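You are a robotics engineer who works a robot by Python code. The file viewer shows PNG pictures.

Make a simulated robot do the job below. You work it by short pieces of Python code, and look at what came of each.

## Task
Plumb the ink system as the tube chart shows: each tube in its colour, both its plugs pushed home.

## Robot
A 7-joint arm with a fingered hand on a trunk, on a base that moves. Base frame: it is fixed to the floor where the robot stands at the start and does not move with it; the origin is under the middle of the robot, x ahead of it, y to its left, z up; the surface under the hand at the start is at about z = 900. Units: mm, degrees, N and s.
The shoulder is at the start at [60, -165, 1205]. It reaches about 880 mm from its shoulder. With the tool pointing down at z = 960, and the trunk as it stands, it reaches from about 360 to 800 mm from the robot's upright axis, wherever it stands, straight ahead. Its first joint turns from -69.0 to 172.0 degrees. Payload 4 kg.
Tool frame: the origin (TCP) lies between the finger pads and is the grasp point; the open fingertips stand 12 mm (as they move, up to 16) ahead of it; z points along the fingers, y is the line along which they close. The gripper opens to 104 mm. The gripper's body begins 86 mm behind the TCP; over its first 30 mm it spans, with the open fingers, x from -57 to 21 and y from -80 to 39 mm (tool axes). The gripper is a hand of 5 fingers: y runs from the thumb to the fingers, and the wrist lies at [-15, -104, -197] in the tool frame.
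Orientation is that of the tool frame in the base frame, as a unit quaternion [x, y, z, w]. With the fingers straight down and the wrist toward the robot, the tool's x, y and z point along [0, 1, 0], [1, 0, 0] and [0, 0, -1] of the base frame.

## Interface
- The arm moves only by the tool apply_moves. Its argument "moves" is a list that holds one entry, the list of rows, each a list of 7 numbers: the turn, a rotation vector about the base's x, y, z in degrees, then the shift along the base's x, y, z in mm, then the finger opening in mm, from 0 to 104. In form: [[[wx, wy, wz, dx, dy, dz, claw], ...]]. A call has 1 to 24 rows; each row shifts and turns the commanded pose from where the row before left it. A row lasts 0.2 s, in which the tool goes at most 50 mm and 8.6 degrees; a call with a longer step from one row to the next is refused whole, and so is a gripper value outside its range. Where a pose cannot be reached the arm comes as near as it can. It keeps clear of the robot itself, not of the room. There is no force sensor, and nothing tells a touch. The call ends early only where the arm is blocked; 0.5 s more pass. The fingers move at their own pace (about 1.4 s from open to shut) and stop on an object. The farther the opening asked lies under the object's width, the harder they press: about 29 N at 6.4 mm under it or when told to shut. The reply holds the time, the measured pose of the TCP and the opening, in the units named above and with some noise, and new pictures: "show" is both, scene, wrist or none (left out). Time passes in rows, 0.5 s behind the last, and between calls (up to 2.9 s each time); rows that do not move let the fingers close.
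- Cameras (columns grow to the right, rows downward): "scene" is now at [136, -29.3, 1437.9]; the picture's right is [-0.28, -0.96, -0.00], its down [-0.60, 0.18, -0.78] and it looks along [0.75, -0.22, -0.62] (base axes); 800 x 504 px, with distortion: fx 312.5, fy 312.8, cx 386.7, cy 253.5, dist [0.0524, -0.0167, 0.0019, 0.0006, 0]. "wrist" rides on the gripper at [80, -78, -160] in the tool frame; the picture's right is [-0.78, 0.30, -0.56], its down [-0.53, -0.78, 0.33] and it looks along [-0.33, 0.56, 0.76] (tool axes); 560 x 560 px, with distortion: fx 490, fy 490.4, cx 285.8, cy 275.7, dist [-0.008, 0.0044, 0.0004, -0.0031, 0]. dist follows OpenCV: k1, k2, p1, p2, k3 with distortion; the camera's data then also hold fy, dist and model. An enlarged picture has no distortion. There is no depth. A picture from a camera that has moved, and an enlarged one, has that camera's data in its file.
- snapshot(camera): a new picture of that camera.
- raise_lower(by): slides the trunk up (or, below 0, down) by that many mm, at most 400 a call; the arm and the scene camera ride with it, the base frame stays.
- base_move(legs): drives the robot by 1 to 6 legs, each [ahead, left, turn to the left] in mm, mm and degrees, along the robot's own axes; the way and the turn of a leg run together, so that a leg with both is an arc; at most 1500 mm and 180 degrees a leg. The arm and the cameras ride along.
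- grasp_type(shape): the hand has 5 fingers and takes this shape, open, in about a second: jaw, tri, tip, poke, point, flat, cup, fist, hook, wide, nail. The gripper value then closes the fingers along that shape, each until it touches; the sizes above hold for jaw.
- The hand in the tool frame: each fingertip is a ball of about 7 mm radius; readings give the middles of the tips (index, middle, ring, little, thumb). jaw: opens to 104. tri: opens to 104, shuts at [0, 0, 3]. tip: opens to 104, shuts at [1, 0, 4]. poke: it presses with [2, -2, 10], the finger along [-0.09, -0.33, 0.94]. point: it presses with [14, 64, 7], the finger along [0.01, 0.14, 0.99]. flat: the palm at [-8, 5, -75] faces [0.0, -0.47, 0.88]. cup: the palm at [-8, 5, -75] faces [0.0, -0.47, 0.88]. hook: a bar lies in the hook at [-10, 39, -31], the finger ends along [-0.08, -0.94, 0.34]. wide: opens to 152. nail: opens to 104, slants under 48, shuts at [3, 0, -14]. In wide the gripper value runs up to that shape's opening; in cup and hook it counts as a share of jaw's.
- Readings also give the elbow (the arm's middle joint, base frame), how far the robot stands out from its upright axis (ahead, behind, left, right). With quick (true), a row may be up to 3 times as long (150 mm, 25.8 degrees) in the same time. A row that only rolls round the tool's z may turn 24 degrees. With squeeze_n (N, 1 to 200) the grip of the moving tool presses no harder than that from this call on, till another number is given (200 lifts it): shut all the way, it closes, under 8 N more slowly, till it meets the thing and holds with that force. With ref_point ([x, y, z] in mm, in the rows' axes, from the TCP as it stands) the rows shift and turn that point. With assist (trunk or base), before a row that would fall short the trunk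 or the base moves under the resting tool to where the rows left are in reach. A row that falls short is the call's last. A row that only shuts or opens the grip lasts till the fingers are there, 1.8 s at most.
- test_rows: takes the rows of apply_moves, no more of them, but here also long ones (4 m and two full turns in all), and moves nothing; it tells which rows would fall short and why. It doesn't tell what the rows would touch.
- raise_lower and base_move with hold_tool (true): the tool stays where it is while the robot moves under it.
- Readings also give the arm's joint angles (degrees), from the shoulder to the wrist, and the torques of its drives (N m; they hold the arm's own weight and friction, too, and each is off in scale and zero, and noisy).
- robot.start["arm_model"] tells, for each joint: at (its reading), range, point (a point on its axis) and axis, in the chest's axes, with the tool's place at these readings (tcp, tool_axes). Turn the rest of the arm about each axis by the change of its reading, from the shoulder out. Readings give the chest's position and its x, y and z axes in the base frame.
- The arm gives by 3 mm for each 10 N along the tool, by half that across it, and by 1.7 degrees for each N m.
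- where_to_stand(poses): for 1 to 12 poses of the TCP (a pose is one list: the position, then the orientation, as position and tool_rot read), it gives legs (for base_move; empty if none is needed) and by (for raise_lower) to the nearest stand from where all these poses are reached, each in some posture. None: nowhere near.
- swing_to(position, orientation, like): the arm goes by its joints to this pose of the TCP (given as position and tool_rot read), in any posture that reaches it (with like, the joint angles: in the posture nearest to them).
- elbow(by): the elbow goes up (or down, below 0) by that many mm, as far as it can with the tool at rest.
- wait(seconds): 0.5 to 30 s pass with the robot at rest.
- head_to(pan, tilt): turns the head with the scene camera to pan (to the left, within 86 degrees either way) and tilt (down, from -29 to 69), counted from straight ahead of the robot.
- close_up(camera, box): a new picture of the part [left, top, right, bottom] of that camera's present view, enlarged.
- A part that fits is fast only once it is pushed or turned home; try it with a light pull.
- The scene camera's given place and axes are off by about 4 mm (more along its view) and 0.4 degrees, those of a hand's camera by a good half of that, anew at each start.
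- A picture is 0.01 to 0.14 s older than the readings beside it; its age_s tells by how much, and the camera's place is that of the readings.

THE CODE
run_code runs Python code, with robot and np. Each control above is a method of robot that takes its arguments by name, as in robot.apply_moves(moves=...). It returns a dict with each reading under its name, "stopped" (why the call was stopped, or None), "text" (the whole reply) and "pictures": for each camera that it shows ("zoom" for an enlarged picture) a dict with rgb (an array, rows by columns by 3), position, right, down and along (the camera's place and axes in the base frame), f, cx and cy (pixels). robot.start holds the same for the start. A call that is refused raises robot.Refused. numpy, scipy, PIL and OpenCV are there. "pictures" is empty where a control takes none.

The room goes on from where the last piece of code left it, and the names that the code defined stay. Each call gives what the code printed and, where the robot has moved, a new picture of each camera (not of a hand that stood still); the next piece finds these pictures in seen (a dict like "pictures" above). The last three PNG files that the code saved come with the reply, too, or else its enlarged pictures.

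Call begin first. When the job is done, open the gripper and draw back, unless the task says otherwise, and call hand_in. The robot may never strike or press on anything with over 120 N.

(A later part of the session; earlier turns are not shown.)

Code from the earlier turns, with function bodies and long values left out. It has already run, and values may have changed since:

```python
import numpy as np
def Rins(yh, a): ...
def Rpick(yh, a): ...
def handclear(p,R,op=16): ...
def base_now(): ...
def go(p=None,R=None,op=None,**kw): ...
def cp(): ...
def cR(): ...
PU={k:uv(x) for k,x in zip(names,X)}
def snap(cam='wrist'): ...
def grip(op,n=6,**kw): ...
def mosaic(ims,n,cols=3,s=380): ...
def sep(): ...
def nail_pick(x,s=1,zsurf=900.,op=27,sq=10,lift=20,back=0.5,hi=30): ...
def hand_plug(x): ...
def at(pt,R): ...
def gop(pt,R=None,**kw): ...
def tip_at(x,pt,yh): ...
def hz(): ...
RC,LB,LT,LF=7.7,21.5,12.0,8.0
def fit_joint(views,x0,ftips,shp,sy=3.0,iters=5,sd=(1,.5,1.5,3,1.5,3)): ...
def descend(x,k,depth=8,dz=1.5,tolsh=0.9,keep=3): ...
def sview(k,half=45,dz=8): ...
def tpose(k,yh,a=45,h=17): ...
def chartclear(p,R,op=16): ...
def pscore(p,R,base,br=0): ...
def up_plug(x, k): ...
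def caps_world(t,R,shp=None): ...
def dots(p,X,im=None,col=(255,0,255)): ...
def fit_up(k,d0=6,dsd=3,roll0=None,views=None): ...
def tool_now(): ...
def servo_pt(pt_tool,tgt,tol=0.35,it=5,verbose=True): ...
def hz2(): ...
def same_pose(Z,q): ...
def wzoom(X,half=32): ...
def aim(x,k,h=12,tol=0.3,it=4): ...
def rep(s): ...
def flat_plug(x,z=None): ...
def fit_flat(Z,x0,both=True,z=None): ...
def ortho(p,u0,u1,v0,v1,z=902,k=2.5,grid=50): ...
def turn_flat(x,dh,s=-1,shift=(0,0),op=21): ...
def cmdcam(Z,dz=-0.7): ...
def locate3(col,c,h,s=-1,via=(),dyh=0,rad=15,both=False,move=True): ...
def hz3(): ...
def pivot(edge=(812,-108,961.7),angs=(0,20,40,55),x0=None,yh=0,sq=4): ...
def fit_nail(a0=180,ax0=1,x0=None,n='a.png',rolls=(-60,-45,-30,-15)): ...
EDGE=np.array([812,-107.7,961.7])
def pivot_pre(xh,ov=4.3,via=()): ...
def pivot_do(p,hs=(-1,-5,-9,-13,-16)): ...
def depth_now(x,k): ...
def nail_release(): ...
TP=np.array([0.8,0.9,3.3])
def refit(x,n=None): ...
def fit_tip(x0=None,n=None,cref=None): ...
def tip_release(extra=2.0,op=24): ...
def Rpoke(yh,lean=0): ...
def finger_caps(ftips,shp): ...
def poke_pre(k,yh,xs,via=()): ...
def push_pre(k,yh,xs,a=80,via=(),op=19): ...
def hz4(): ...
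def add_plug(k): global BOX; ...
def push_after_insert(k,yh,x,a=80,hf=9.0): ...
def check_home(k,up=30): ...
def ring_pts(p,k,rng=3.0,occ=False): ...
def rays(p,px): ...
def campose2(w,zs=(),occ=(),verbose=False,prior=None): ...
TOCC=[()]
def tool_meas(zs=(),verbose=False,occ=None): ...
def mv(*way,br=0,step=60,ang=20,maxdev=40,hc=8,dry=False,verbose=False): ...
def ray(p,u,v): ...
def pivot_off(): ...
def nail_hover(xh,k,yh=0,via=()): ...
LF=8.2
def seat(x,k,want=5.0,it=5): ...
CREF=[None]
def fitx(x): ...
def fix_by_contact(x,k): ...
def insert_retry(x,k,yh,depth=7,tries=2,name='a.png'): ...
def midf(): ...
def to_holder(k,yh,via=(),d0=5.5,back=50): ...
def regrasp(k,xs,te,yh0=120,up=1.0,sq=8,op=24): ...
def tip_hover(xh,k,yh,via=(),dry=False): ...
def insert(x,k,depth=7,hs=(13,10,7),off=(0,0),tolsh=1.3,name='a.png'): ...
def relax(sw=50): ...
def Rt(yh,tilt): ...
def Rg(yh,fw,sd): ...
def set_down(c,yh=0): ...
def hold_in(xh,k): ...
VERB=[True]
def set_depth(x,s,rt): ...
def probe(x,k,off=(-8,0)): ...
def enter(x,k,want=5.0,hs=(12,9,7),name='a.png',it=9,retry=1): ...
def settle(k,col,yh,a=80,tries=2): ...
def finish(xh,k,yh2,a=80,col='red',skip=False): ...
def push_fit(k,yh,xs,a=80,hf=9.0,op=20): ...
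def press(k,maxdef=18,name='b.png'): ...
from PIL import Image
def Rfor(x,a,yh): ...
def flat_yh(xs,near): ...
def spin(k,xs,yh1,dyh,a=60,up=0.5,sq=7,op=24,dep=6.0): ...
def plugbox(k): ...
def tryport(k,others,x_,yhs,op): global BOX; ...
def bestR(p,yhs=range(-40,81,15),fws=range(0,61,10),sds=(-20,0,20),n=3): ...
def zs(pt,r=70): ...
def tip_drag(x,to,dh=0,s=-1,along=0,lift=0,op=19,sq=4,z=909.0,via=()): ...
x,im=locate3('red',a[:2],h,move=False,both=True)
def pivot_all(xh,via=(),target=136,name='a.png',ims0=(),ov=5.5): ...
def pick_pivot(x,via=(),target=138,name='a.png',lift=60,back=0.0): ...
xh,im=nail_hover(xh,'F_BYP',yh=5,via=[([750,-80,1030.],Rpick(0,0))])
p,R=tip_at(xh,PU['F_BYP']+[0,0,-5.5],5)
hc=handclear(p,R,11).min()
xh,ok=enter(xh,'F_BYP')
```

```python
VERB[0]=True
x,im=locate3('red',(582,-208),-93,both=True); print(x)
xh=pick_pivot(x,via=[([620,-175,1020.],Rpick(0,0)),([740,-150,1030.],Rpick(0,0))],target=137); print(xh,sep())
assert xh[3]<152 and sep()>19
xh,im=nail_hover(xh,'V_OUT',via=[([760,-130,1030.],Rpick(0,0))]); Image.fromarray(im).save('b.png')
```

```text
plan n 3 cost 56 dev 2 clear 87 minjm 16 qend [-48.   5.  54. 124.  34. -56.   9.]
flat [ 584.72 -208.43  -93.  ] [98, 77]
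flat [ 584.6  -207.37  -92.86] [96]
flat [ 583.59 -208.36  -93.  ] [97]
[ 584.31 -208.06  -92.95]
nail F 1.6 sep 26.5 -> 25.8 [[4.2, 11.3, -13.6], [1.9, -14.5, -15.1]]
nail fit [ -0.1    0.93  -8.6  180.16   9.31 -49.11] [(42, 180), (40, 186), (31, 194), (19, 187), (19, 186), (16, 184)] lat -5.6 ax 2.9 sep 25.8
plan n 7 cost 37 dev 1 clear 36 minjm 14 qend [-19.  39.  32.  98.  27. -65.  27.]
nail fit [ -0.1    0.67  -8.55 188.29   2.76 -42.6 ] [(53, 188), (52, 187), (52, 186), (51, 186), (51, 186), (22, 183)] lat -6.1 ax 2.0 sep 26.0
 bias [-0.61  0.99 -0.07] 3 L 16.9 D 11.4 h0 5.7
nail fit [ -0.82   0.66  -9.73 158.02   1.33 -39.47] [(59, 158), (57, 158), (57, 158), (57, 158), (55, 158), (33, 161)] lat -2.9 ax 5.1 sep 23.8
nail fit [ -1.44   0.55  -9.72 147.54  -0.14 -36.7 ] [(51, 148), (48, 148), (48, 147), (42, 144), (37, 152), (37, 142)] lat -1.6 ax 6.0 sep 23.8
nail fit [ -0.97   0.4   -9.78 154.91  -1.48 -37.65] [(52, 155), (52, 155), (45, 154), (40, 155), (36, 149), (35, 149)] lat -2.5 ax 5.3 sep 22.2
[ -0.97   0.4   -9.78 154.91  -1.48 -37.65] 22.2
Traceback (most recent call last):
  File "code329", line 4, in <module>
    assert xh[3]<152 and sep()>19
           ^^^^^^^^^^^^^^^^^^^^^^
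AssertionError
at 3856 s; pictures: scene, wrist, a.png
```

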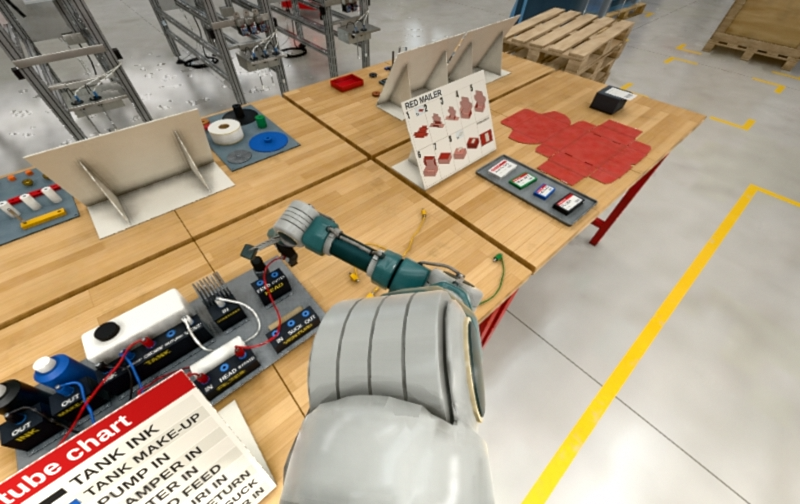

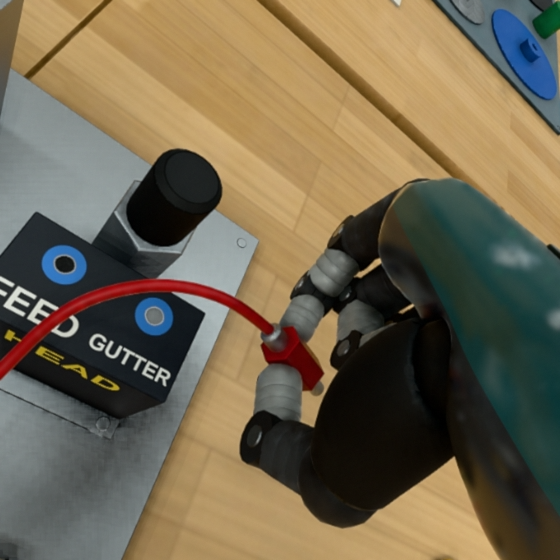

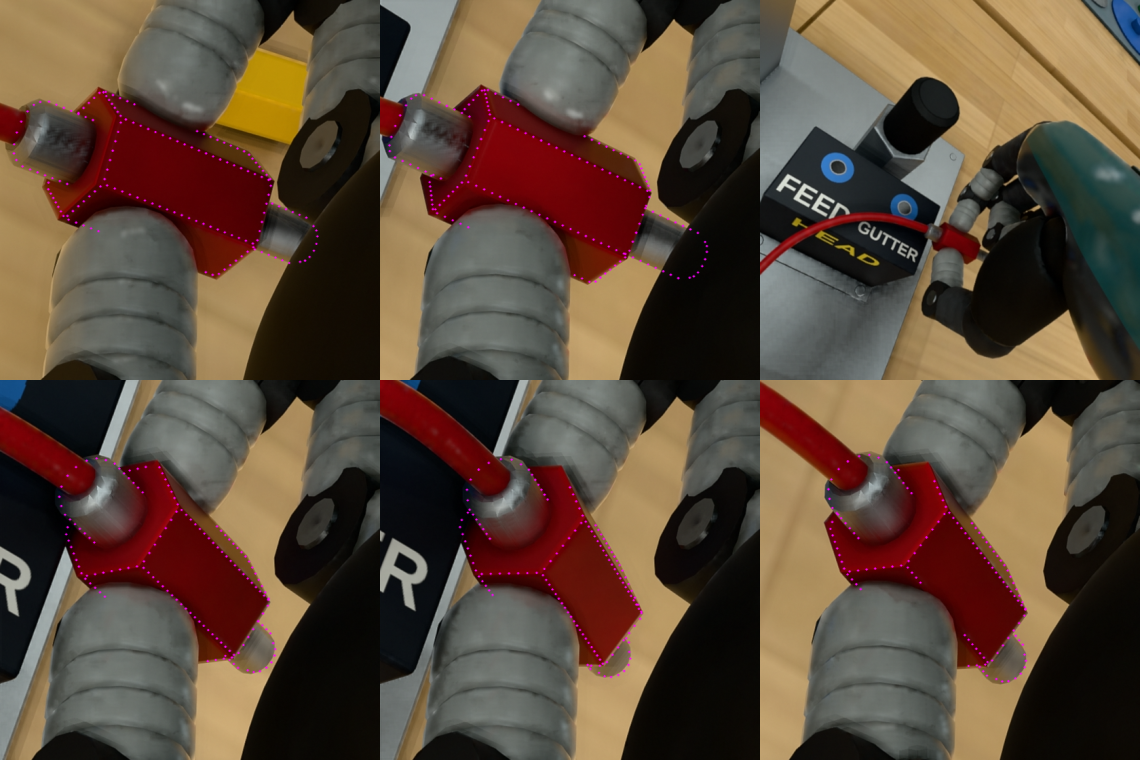

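```python
for a in (155,158):
  x_=xh.copy(); x_[3]=a; s=''
  for yh in (-30,-15,0,15):
    p,R=tip_at(x_,PU['V_OUT']+[0,0,-5.5],yh); hc=handclear(p,R,11); s+=' | %d: %d %.0f (%d) %.0f'%(yh,pscore(p,R,base_now()),hc.min(),hc.argmin(),hc[14:].min())
  print(a,s)
```

```text
155  | -30: 27 6 (9) 36 | -15: 27 9 (9) 36 | 0: 29 10 (9) 36 | 15: 29 9 (9) 36
158  | -30: 28 5 (9) 31 | -15: 28 8 (9) 31 | 0: 29 9 (9) 31 | 15: 29 8 (9) 31
at 3856 s; pictures: none, as the robot has not moved
```

```python
xh,im=nail_hover(xh,'V_OUT',via=[([760,-130,1030.],Rpick(0,0))]); Image.fromarray(im).save('b.png')
```

```text
score 30 clear 10.0
plan n 7 cost 38 dev 3 clear 44 minjm 31 qend [-23.   8.  59.  92.  94. -65. -11.]
nail fit [ -1.38   0.43  -9.15 155.44  -0.7  -36.3 ] [(55, 155), (55, 155), (53, 155), (49, 155)] lat -2.9 ax 5.9 sep 23.7
at 3865 s; pictures: scene, wrist, b.png
```

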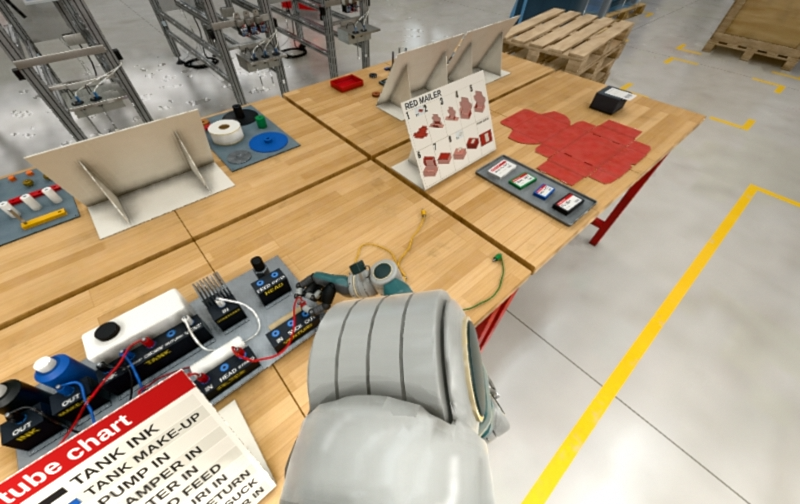

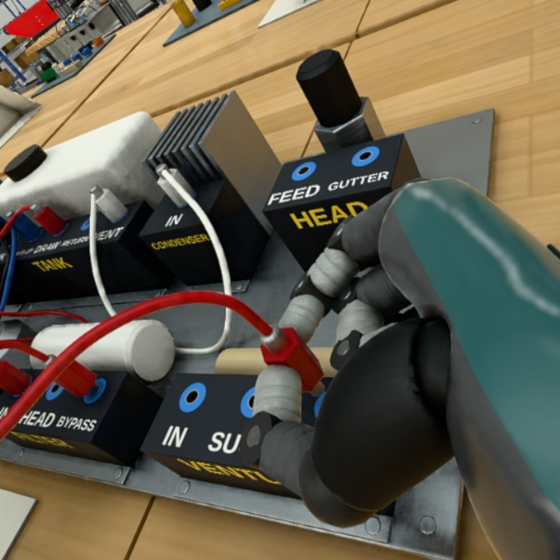

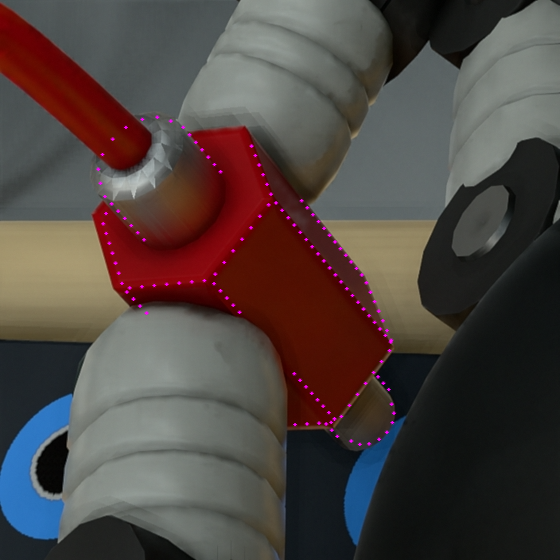

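```python
VERB[0]=False; xh,ok=enter(xh,'V_OUT'); print(ok)
if ok:
    nail_release()
    xs,te,im=to_holder('V_OUT',120,via=[([670,-170,1050.],Rpick(30,0)),([640,-150,1060.],Rins(100,65))]); Image.fromarray(im).save('b.png'); print(xs,te,flat_yh(xs,125))
```

```text
bias [-0.98 -0.96 -1.5 ] sd [0.39 0.19 0.33] n 5.7 tilt [-0.18  0.24]
  h 4 [ 0.19 -0.62  4.58] 5.1
  tip [-0.55 -0.57 -2.29] depth 2.9 tilt [-1.   0.1] slip -0.1 defl -0.3 5.8
  tip [ 0.06  0.06 -2.56] depth 2.5 tilt [-0.6  0.5] slip -0.0 defl 0.8 5.4
  tip [ 0.41 -0.11 -2.56] depth 2.4 tilt [-0.6  0.7] slip 1.0 defl 1.2 6.0
  tip [ 0.91 -0.01 -3.84] depth 3.3 tilt [ 0.2 -1.6] slip 0.8 defl 1.4 6.1
  tip [ 1.23  0.2  -4.29] depth 3.6 tilt [0.8 0.7] slip 1.6 defl 1.6 6.1
  tip [ 0.74  0.12 -5.54] depth 5.0 tilt [ 0.6 -0.9] slip 1.8 defl 1.6 6.5
True
plan n 10 cost 49 dev 2 clear 68 minjm 25 qend [ -35.   26.   56.  109.   89.  -90. -117.]
standing V_OUT [-0.04  0.27  3.58  4.24 -2.46 20.46] [68, 67, 67, 37] rings 3.3 tool err [-0.79  0.01 -1.43]
[-0.04  0.27  3.58  4.24 -2.46 20.46] [-0.79  0.01 -1.43] 129.53732259982283
at 3893 s; pictures: scene, wrist, a.png, b.png
```

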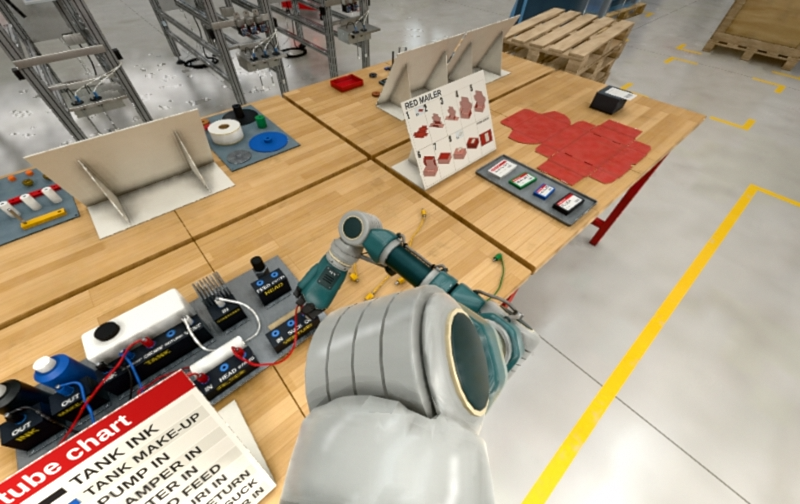

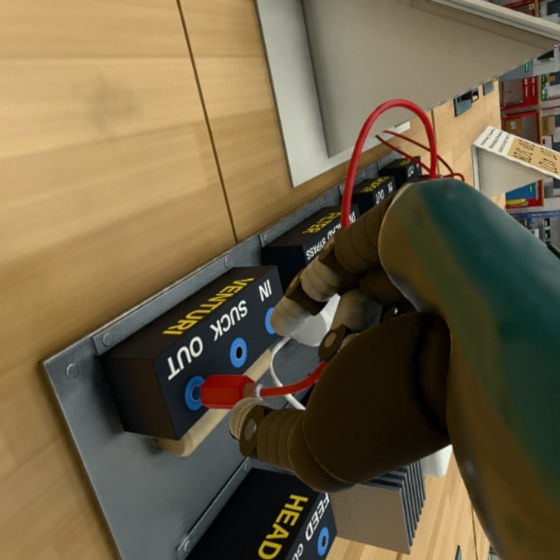

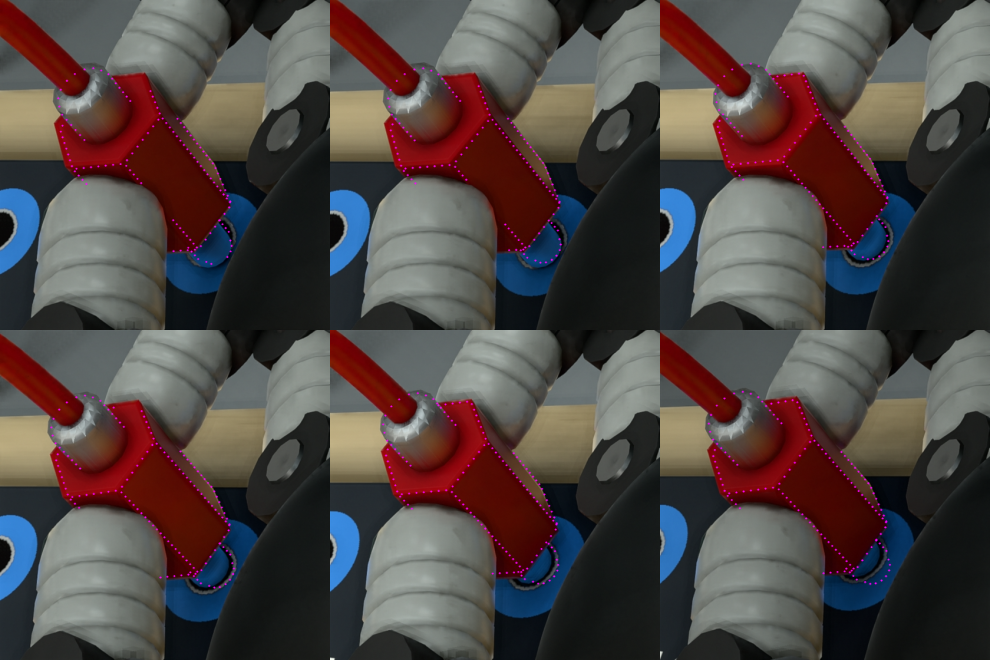

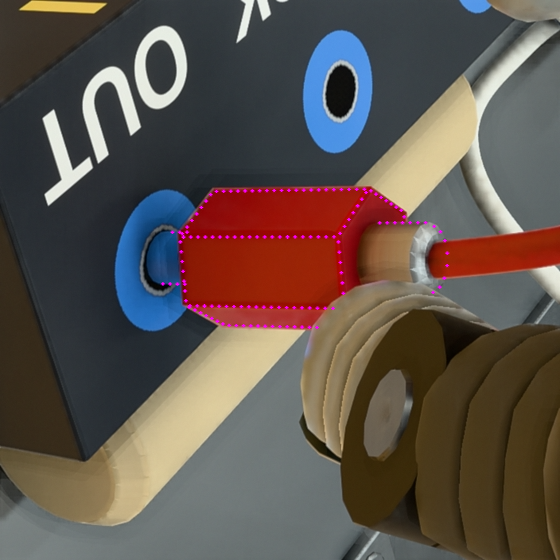

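```python
spin('V_OUT',xs,129,-15,dep=5.8)
xs2,te,im=fit_up('V_OUT',d0=5.3)
go(cp()+[0,0,45],step=12)
xs,te,im=to_holder('F_BYP',125,via=[([655,-30,1075.],Rins(122,60))]); Image.fromarray(im).save('a.png'); print(xs,te,flat_yh(xs,125))
```

```text
b [ 1.05  0.68 -1.51] 3 sep 24.9
   114 [-2.  -0.2  1.6] 3.8 24.9
standing V_OUT [ 0.35 -0.08  3.66 -4.5   2.07 31.11] [76, 75, 74, 71] rings 5.2 tool err [ 0.48 -1.93  0.54]
plan n 4 cost 5 dev 1 clear 59 minjm 27 qend [ -26.   34.   31.  117.   80.  -76. -100.]
standing F_BYP [ 0.08 -0.23  3.98 -1.66  1.21 21.88] [71, 70, 70, 67] rings 3.6 tool err [ 1.95  0.46 -1.83]
[ 0.08 -0.23  3.98 -1.66  1.21 21.88] [ 1.95  0.46 -1.83] 128.11711784022074
at 3913 s; pictures: scene, wrist, b.png, a.png
```

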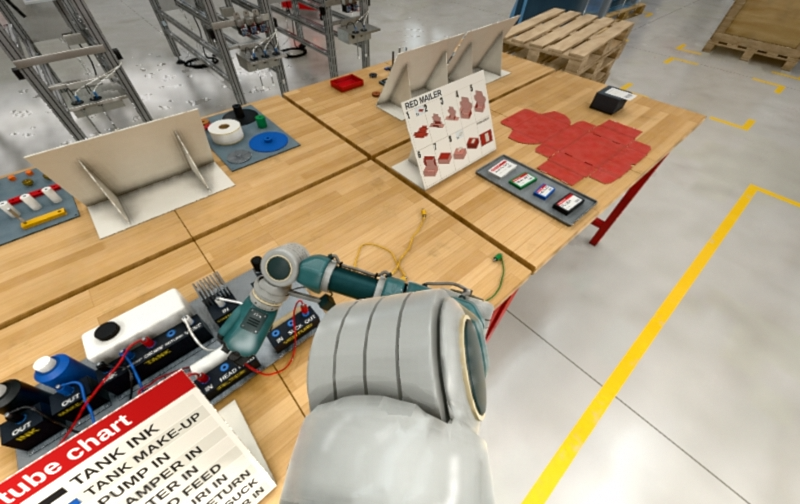

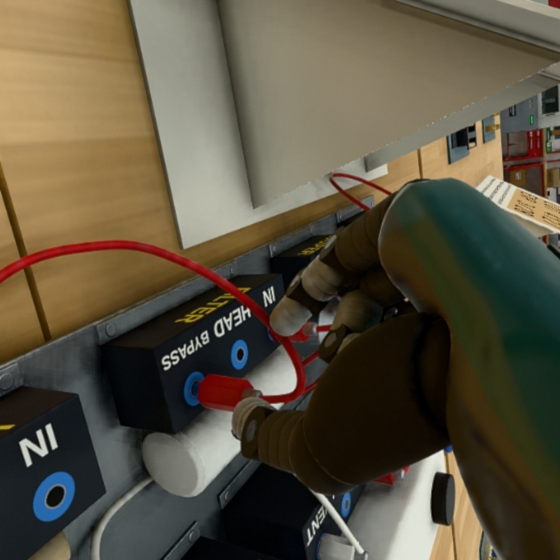

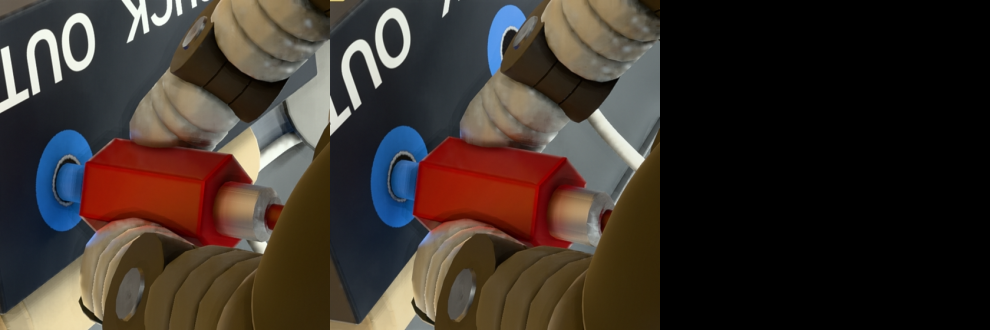

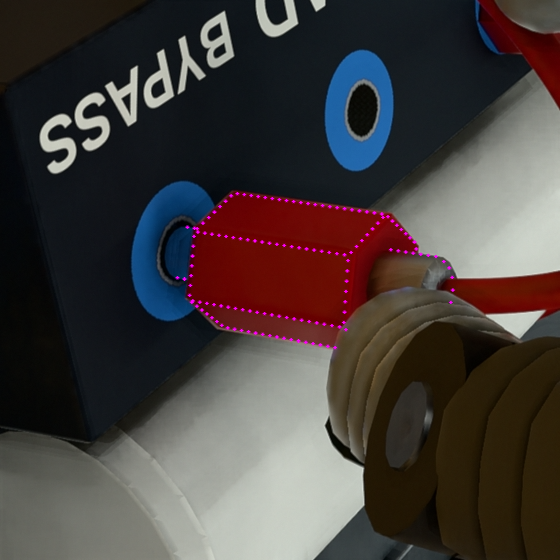

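```python
k='F_BYP'
for yh in (68,75,85):
    R=Rins(yh,60); p=PU[k]+[0,0,17]-R@TP
    print(yh,[(s,round(pscore(p-R[:,2]*s,R,base_now())),float(handclear(p-R[:,2]*s,R,26).min().round())) for s in (0,18,30,45)],'up',[float(handclear(p+[0,0,h],R,13).min().round()) for h in (15,30,50)])
import dis
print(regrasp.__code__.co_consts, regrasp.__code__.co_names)
a=zs([670,50,975],80); Image.fromarray(a).save('a.png')
```

```text
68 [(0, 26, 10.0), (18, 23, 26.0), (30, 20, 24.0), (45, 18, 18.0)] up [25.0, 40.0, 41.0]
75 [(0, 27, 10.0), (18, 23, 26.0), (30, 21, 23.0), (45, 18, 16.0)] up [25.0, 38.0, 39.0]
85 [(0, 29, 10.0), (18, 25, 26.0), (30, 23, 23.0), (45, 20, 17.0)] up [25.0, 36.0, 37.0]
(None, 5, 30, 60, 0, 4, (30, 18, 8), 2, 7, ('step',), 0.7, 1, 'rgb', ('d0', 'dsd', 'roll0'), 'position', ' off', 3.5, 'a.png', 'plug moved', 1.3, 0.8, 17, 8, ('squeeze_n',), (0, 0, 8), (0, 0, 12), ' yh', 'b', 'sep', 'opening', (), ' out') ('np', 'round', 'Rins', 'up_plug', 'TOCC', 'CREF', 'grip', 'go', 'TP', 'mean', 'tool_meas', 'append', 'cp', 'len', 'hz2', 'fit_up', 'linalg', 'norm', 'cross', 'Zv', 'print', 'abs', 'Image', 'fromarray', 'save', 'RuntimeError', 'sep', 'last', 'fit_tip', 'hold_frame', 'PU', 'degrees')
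at 3913 s; pictures: a.png
```

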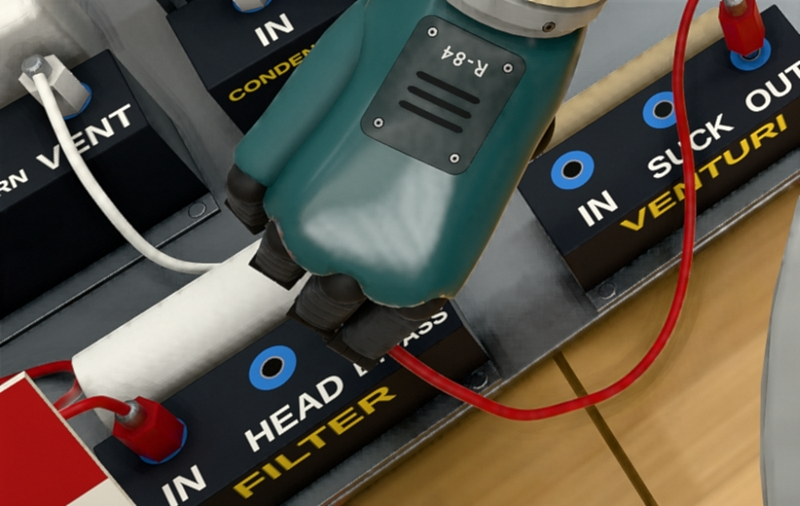

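```python
R=Rins(68,60); p=PU[k]+[0,0,17]-R@TP
mv((cp()+[10,0,22],cR()),(p+[-8,0,72],Rins(95,60)),(p+[-10,3,70],R)); go(p-R[:,2]*45,R,step=8); CREF[0]=None
xs,te,im=fit_up(k,d0=4.2); print(flat_yh(xs,70)); Image.fromarray(im).save('a.png')
```

```text
plan n 5 cost 58 dev 2 clear 31 minjm 15 qend [-17.  10.  21. 129.  18. -69. -45.]
standing F_BYP [ 0.16  0.09  4.53 -1.16 -1.31 25.68] [65, 64, 64, 64] rings 3.2 tool err [-0.59  0.38  0.25]
64.3238053083693
at 3920 s; pictures: scene, wrist, a.png
```

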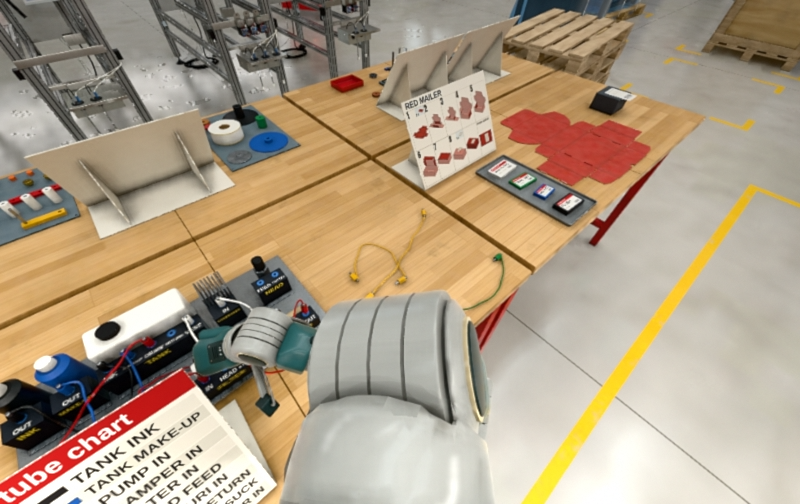

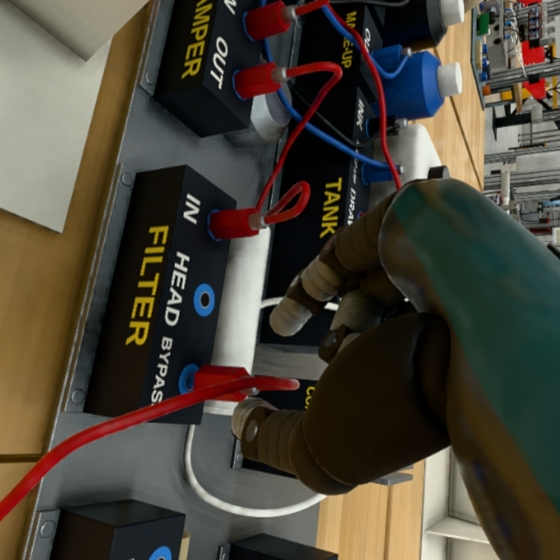

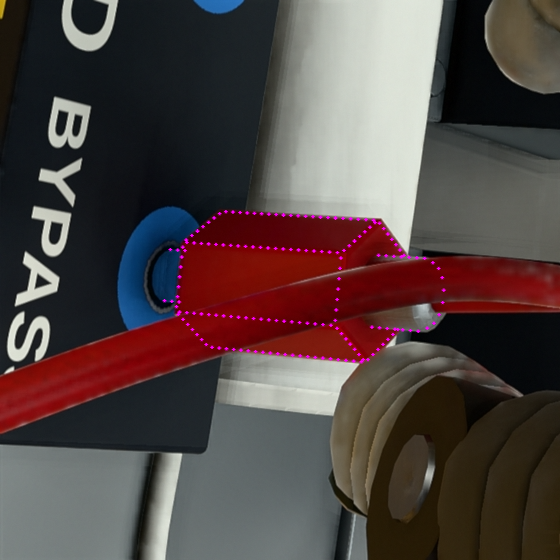

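```python
VERB[0]=True; xh,ims=regrasp('F_BYP',xs,te,yh0=66,sq=7); print(xh,sep())
xh,im=tip_hover(xh,'H_FEED',92,via=[(700,55,1020,72),(770,-20,1050,88)]); mosaic([ims[-1],im],'a.png'); print(xh,sep())
```

```text
standing F_BYP [ 0.17  0.14  5.34 -5.67 -0.75 21.64] [90, 89, 88, 85] rings 2.1 tool err [-0.43  0.96 -0.24]
 off [-0.    0.03 -0.  ]
 yh 64 b [ 0.39  1.19 -1.32] 4 sep 23.4 23.0 8.8
tip fit [ 1.32 -0.3   5.28 57.17  1.93 24.97] [(61, 57), (60, 58), (57, 59), (49, 60), (34, 61)] ax 1.9 sep 23.0
 out [-2.99  0.28 14.49] [-2.07  2.94] 3.4
[ 1.32 -0.3   5.28 57.17  1.93 24.97] 23.0
 score 30 clear 11.1
plan n 4 cost 40 dev 3 clear 34 minjm 20 qend [-12.  36.  38.  96.  66. -69. -88.]
tip fit [ 1.49 -0.51  5.49 56.78  0.5  26.45] [(72, 57), (72, 57), (70, 58)] ax 2.2 sep 24.2
[ 1.49 -0.51  5.49 56.78  0.5  26.45] 24.200000000000003
at 3945 s; pictures: scene, wrist, a.png
```

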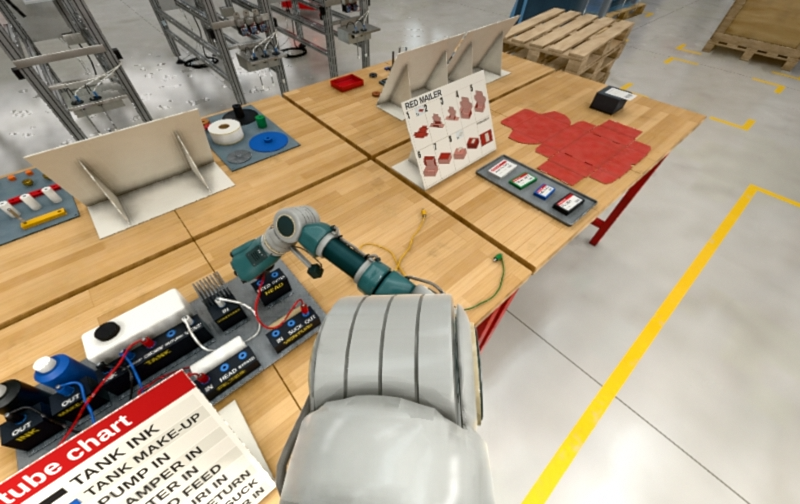

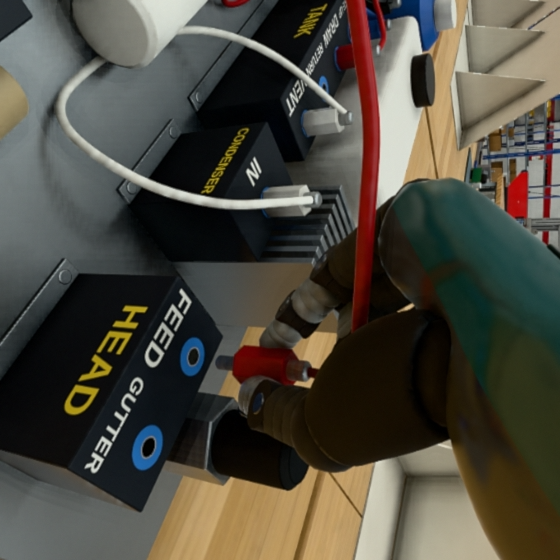

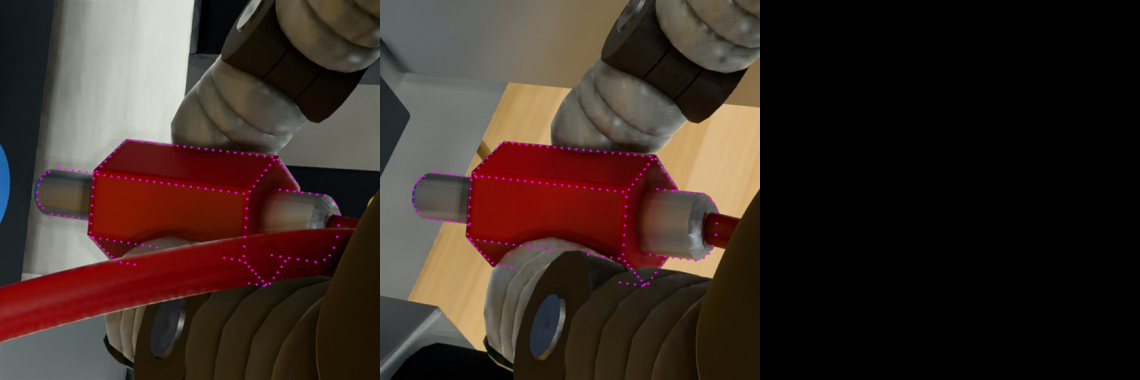

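```python
for yh in (80,90,100): R=Rins(yh,80); p=PU['H_FEED']+[0,0,30]-R@TP; print(yh,round(pscore(p,R,base_now())),handclear(p-[0,0,10],R,20).min().round(1))
VERB[0]=False; xh,ok=enter(xh,'H_FEED',want=4.5); print(ok,sep())
if ok: print(finish(xh,'H_FEED',85,78,'red',skip=True))
```

```text
80 30 11.7
90 30 10.9
100 30 6.5
 bias [ 0.15 -0.95 -1.79] sd [0.35 0.12 0.1 ] n 2.8 tilt [-0.03 -0.13]
  h 4 [-0.58 -0.32  3.89] 2.6
  tip [-0.61 -0.48  1.06] depth -0.7 tilt [ 2.2 -1.2] slip 0.5 defl 2.4 2.9
  rim
 bias [-1.49 -0.04 -2.25] sd [0.56 0.41 0.35] n 2.8 tilt [ 0.07 -0.07]
  h 4 [ 0.69 -0.16  4.07] 2.6
  h 3 [-0.27 -0.08  3.32] 2.6
  tip [-0.13 -0.19 -1.56] depth 1.6 tilt [-1.7  0.2] slip 0.1 defl 0.3 3.2
  tip [ 0.18  0.01 -2.03] depth 2.0 tilt [1.1 0.7] slip 0.4 defl 0.8 3.0
  tip [ 0.26  0.01 -2.99] depth 2.9 tilt [1.3 0.2] slip 0.3 defl 1.4 3.0
  tip [-1.08 -0.69 -3.49] depth 4.0 tilt [-2.7 -1.4] slip 0.7 defl 1.8 2.9
  tip [ 0.09  0.08 -4.6 ] depth 4.6 tilt [1.6 1.2] slip 1.1 defl 1.8 3.0
True 23.200000000000003
standing H_FEED [ 0.18 -0.16  5.81 -2.82  1.22 55.92] [72, 72, 70, 69] rings 4.1 tool err [0.17 0.17 0.24]
 bias [-1.08 -0.44  0.39] 3
standing H_FEED [ 0.39  0.06  5.85 -2.09 -1.82 56.02] [70, 69, 68, 66] rings 4.0 tool err [-0.63 -0.53  0.15]
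  ferrule x -0.1 y 1.8
 press sep 17.4 5.0
   -3 [ 2.3 -0.4 14.2] 4.2 defl 2.4 F 5.2 16.2
   -5.5 [ 1.2  0.  13.5] 3.9 defl 4.2 F 5.3 16.2
   -8 [ 0.9  0.  12.5] 3.6 defl 5.7 F 6.7 16.2
   -10 [-0.3 -0.2 10.7] 3.9 defl 5.9 F 6.0 16.2
   -12 [ 0.2 -0.1  8.6] 3.9 defl 5.8 F 7.6 16.2
   -14 [ 0.2 -0.1  8.4] 3.8 defl 7.7 F 10.7 16.5
   -16 [0.3 0.  8.2] 3.6 defl 9.5 F 14.4 16.5
   -18 [0.6 0.2 7.9] 3.5 defl 11.2 F 16.9 17.1
home True
standing H_FEED [ 0.05  0.02 11.28  0.12 -0.2   0.48] [65, 65, 63, 62] rings 4.2 tool err [-0.41  0.03  0.5 ]
DONE H_FEED
True
at 3993 s; pictures: scene, wrist, a.png, b.png, c.png
```

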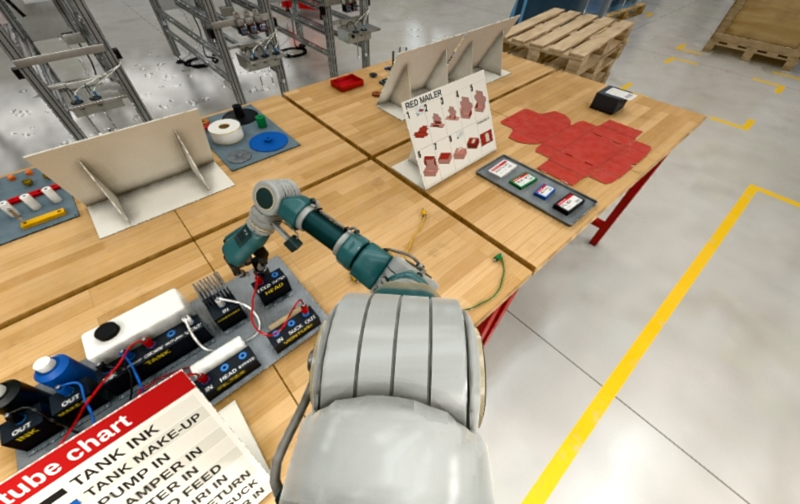

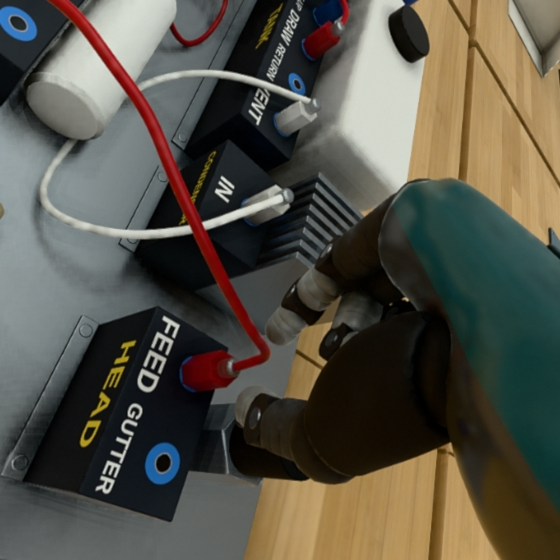

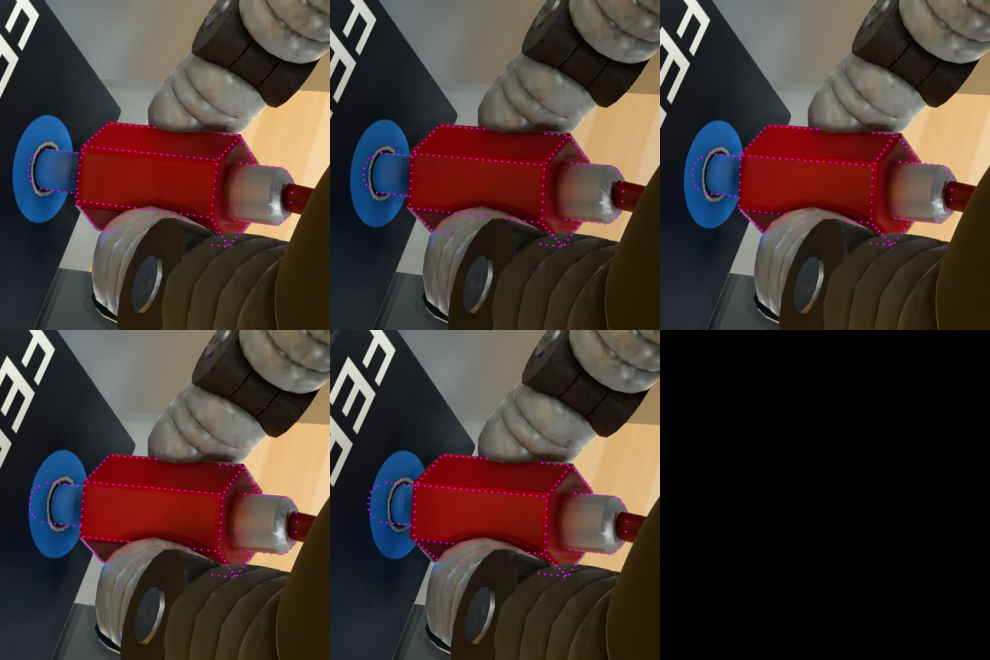

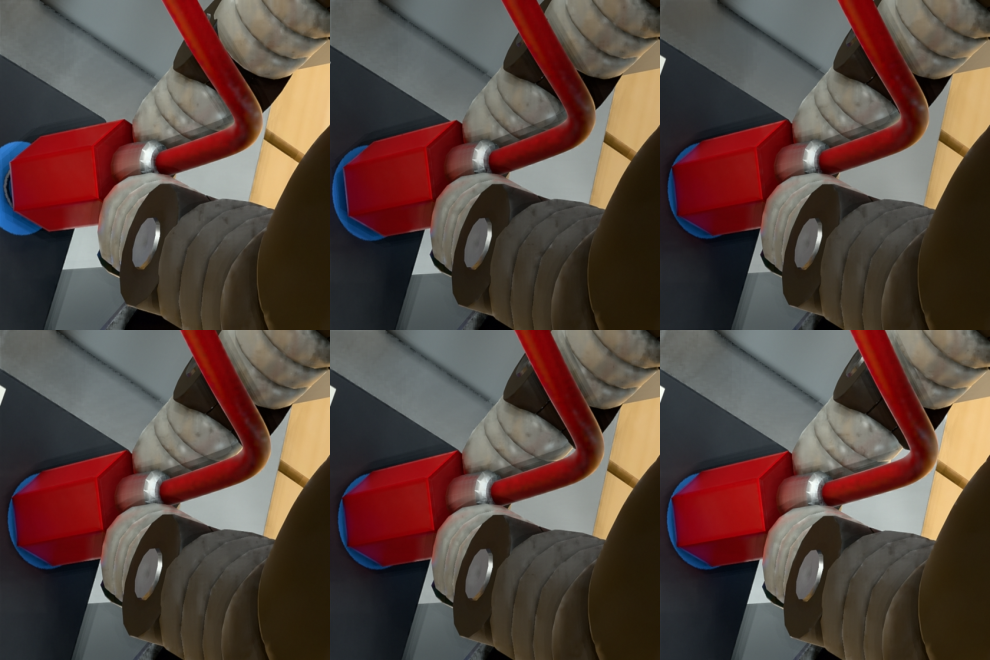

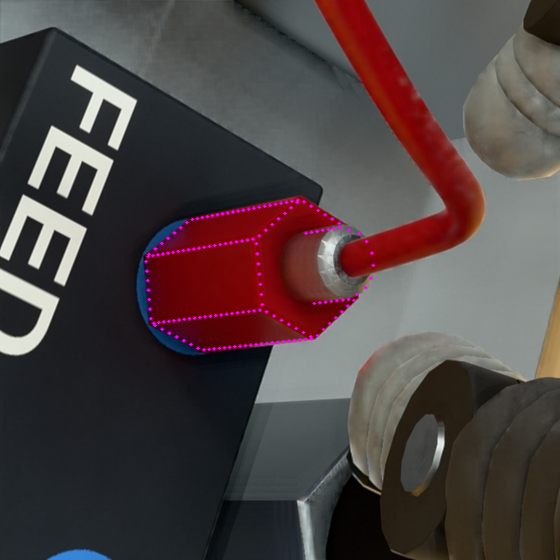

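```python
go(cp()+[0,0,50],step=10)
xs,te,im=to_holder('V_OUT',120,via=[([740,-110,1090.],Rins(100,68)),([650,-140,1070.],Rins(118,60))],d0=4); Image.fromarray(im).save('a.png'); print(xs,te,flat_yh(xs,125))
```

```text
plan n 5 cost 27 dev 1 clear 61 minjm 25 qend [ -39.   28.   55.  109.   92.  -86. -117.]
standing V_OUT [ 0.25 -0.14  3.78 -4.27  1.57 29.42] [64, 63, 61, 43] rings 2.2 tool err [-1.33 -0.06 -2.  ]
[ 0.25 -0.14  3.78 -4.27  1.57 29.42] [-1.33 -0.06 -2.  ] 120.5810623027287
at 4004 s; pictures: scene, wrist, a.png
```

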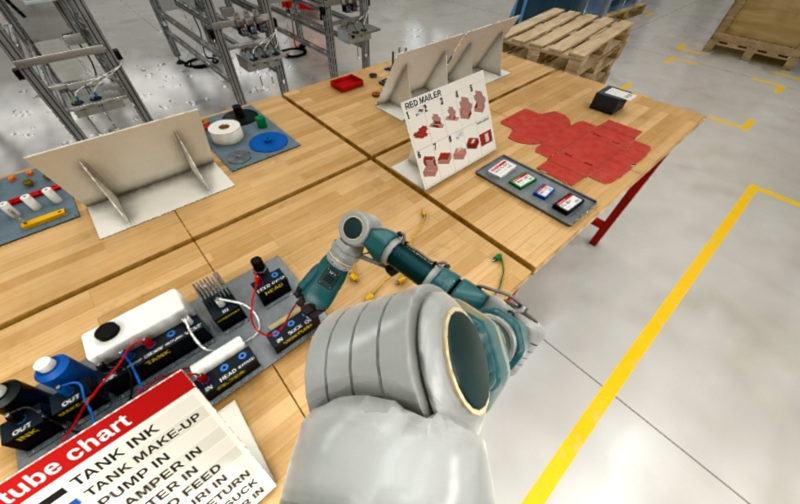

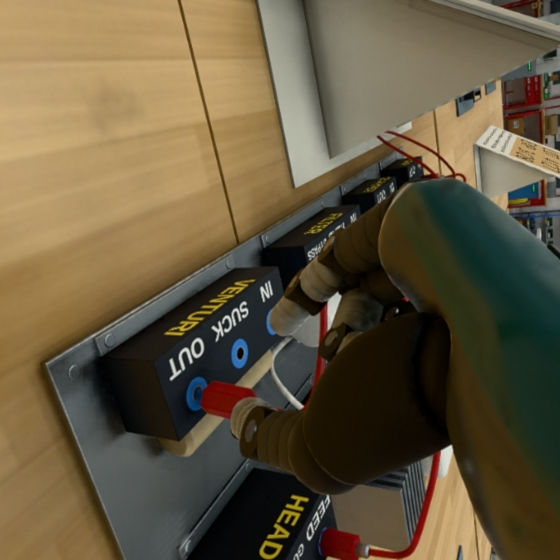

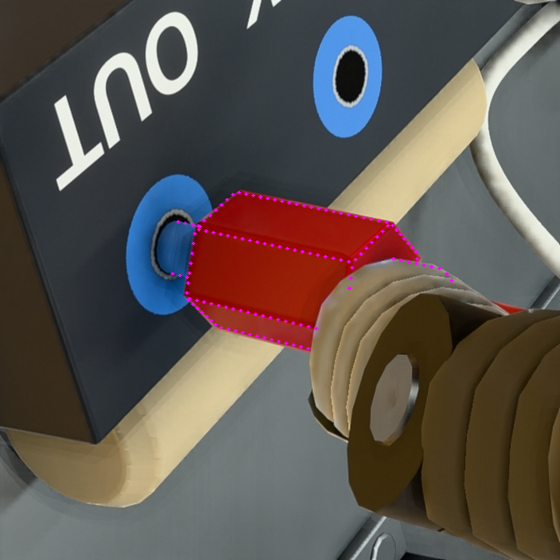

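```python
VERB[0]=True; xh,ims=regrasp('V_OUT',xs,te,yh0=121,sq=7); print(xh,sep())
xh,im=tip_hover(xh,'F_HEAD',112,via=[(670,-70,1040,120),(660,30,1070,118),(670,100,1050,113)]); mosaic([ims[-1],im],'a.png'); print(xh,sep())
```

```text
standing V_OUT [ 0.01 -0.31  3.33 -4.48  5.22 35.24] [86, 85, 82, 80] rings 1.2 tool err [ 0.53  0.94 -1.98]
 off [ 0.64 -0.39  0.  ]
 yh 121 b [ 0.17 -0.03 -1.67] 4 sep 24.1 23.1 3.4
tip fit [ 1.64  0.8   4.61 61.42  1.38 26.41] [(75, 61), (75, 61), (75, 61), (73, 62), (72, 61)] ax 1.5 sep 23.1
 out [ 1.52  0.52 15.92] [0.37 1.93] 4.1
[ 1.64  0.8   4.61 61.42  1.38 26.41] 23.1
 score 30 clear 10.0
plan n 7 cost 19 dev 1 clear 20 minjm 24 qend [-15.  35.  16. 114.  63. -67. -80.]
tip fit [ 1.81  0.93  5.11 65.13 -2.6  25.76] [(76, 65), (74, 66), (70, 65)] ax 2.1 sep 23.1
[ 1.81  0.93  5.11 65.13 -2.6  25.76] 23.1
at 4032 s; pictures: scene, wrist, a.png
```

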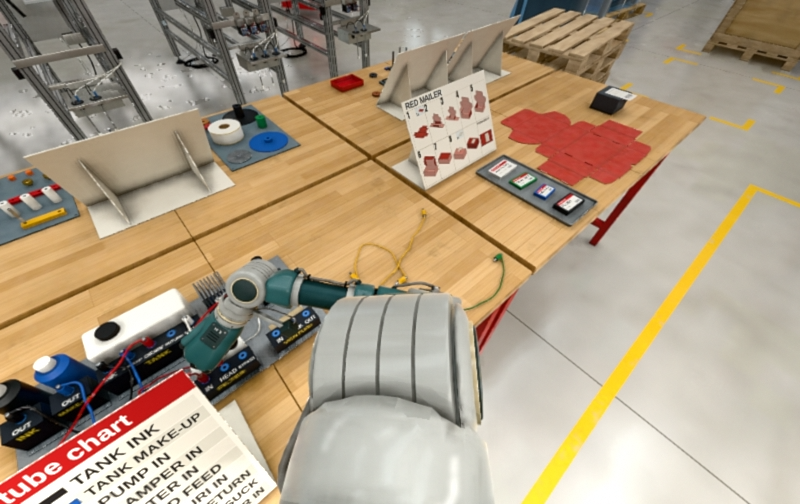

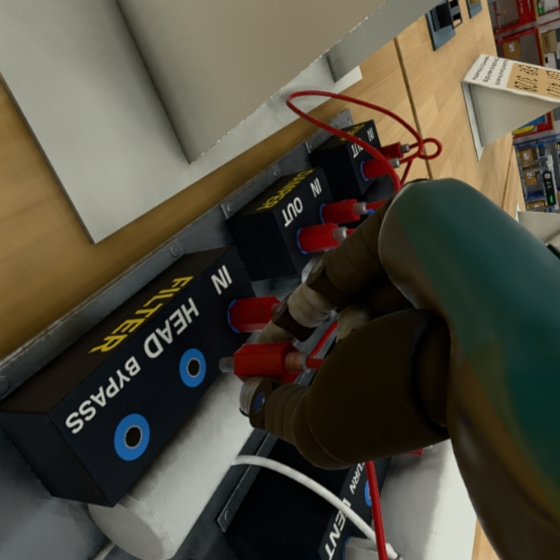

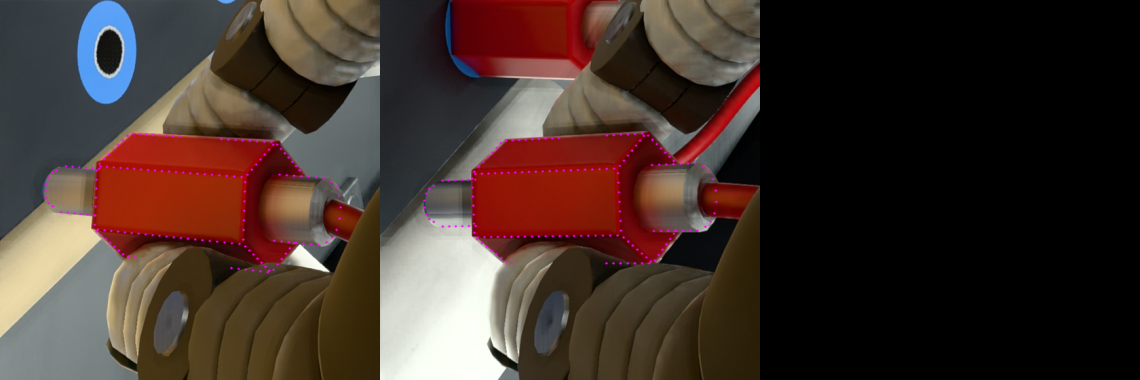

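```python
VERB[0]=False; xh,ok=enter(xh,'F_HEAD',want=4.5); print(ok,sep())
if ok: print(finish(xh,'F_HEAD',118,80,'red',skip=True))
```

```text
bias [-0.42  0.95 -1.4 ] sd [0.07 0.25 0.16] n 2.7 tilt [-0.01 -0.01]
  h 4 [-0.04 -0.89  4.63] 2.6
  h 3 [-0.13 -0.15  2.97] 2.9
  tip [-0.13 -1.62 -0.56] depth 1.3 tilt [-1.5 -2. ] slip 0.2 defl 1.1 2.9
  tip [-0.62 -2.27 -0.17] depth 1.4 tilt [-1.6 -2. ] slip 0.8 defl 2.3 2.9
  tip [-0.44 -2.38 -0.21] depth 1.4 tilt [-0.1 -1. ] slip 1.3 defl 3.2 2.9
  rim
 bias [ 0.22 -0.22 -2.49] sd [0.26 0.35 0.17] n 2.6 tilt [ 0.03 -0.2 ]
  h 4 [-0.72 -0.79  3.99] 2.4
  h 3 [ 0.11 -0.41  4.13] 2.4
  tip [ 0.63  0.33 -1.58] depth 1.2 tilt [-0.  -0.6] slip -0.4 defl 0.8 2.6
  tip [ 0.65  0.97 -2.4 ] depth 1.8 tilt [0.5 1.6] slip -0.2 defl 1.1 2.8
  tip [ 0.39  0.63 -2.83] depth 2.5 tilt [1.9 0.5] slip 0.3 defl 1.6 2.6
  tip [-0.32 -0.12 -3.2 ] depth 3.3 tilt [-0.1 -1.5] slip 0.5 defl 2.4 2.7
  tip [-0.21 -0.09 -3.17] depth 3.3 tilt [0.1 0.3] slip 0.6 defl 3.7 2.9
  tip [ 0.01  0.05 -5.46] depth 5.4 tilt [-0.9 -0.2] slip 0.9 defl 2.6 2.9
True 22.8
standing F_HEAD [ 0.15  0.22  5.65 -2.75 -4.75 40.45] [68, 68, 67, 67] rings 3.5 tool err [ 0.73  0.65 -0.48]
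 bias [ 0.28 -0.23 -0.48] 3
standing F_HEAD [-0.03  0.25  5.84 -3.11 -3.99 41.2 ] [56, 56, 56, 55] rings 3.4 tool err [ 1.04 -0.51 -0.5 ]
  ferrule x -0.9 y 1.2
 press sep 18.3 3.9
   -3 [ 1.9  2.  14.3] 3.4 defl 1.6 F 5.8 18.2
   -5.5 [ 0.8  1.2 13. ] 3.5 defl 2.8 F 4.7 18.2
   -8 [-0.1  0.9 11.7] 3.2 defl 4.0 F 8.0 18.2
   -10 [-0.4 -0.1  9.3] 2.9 defl 3.6 F 6.1 18.2
   -12 [-0.5 -0.1  8.1] 2.3 defl 4.4 F 8.5 18.2
   -14 [-0.4 -0.1  7.6] 2.3 defl 5.9 F 9.0 17.1
   -16 [ 0.1 -0.   7.3] 2.3 defl 7.6 F 11.6 17.1
   -18 [0.2 0.2 6.9] 2.3 defl 9.3 F 16.5 17.1
   -20 [0.4 0.5 6.5] 2.3 defl 10.8 F 18.4 18.1
home True
standing F_HEAD [-0.08 -0.16 10.89 -0.2   0.4  37.73] [68, 67, 64, 64] rings 3.3 tool err [ 1.56 -1.11 -1.35]
DONE F_HEAD
True
at 4085 s; pictures: scene, wrist, a.png, b.png, c.png
```

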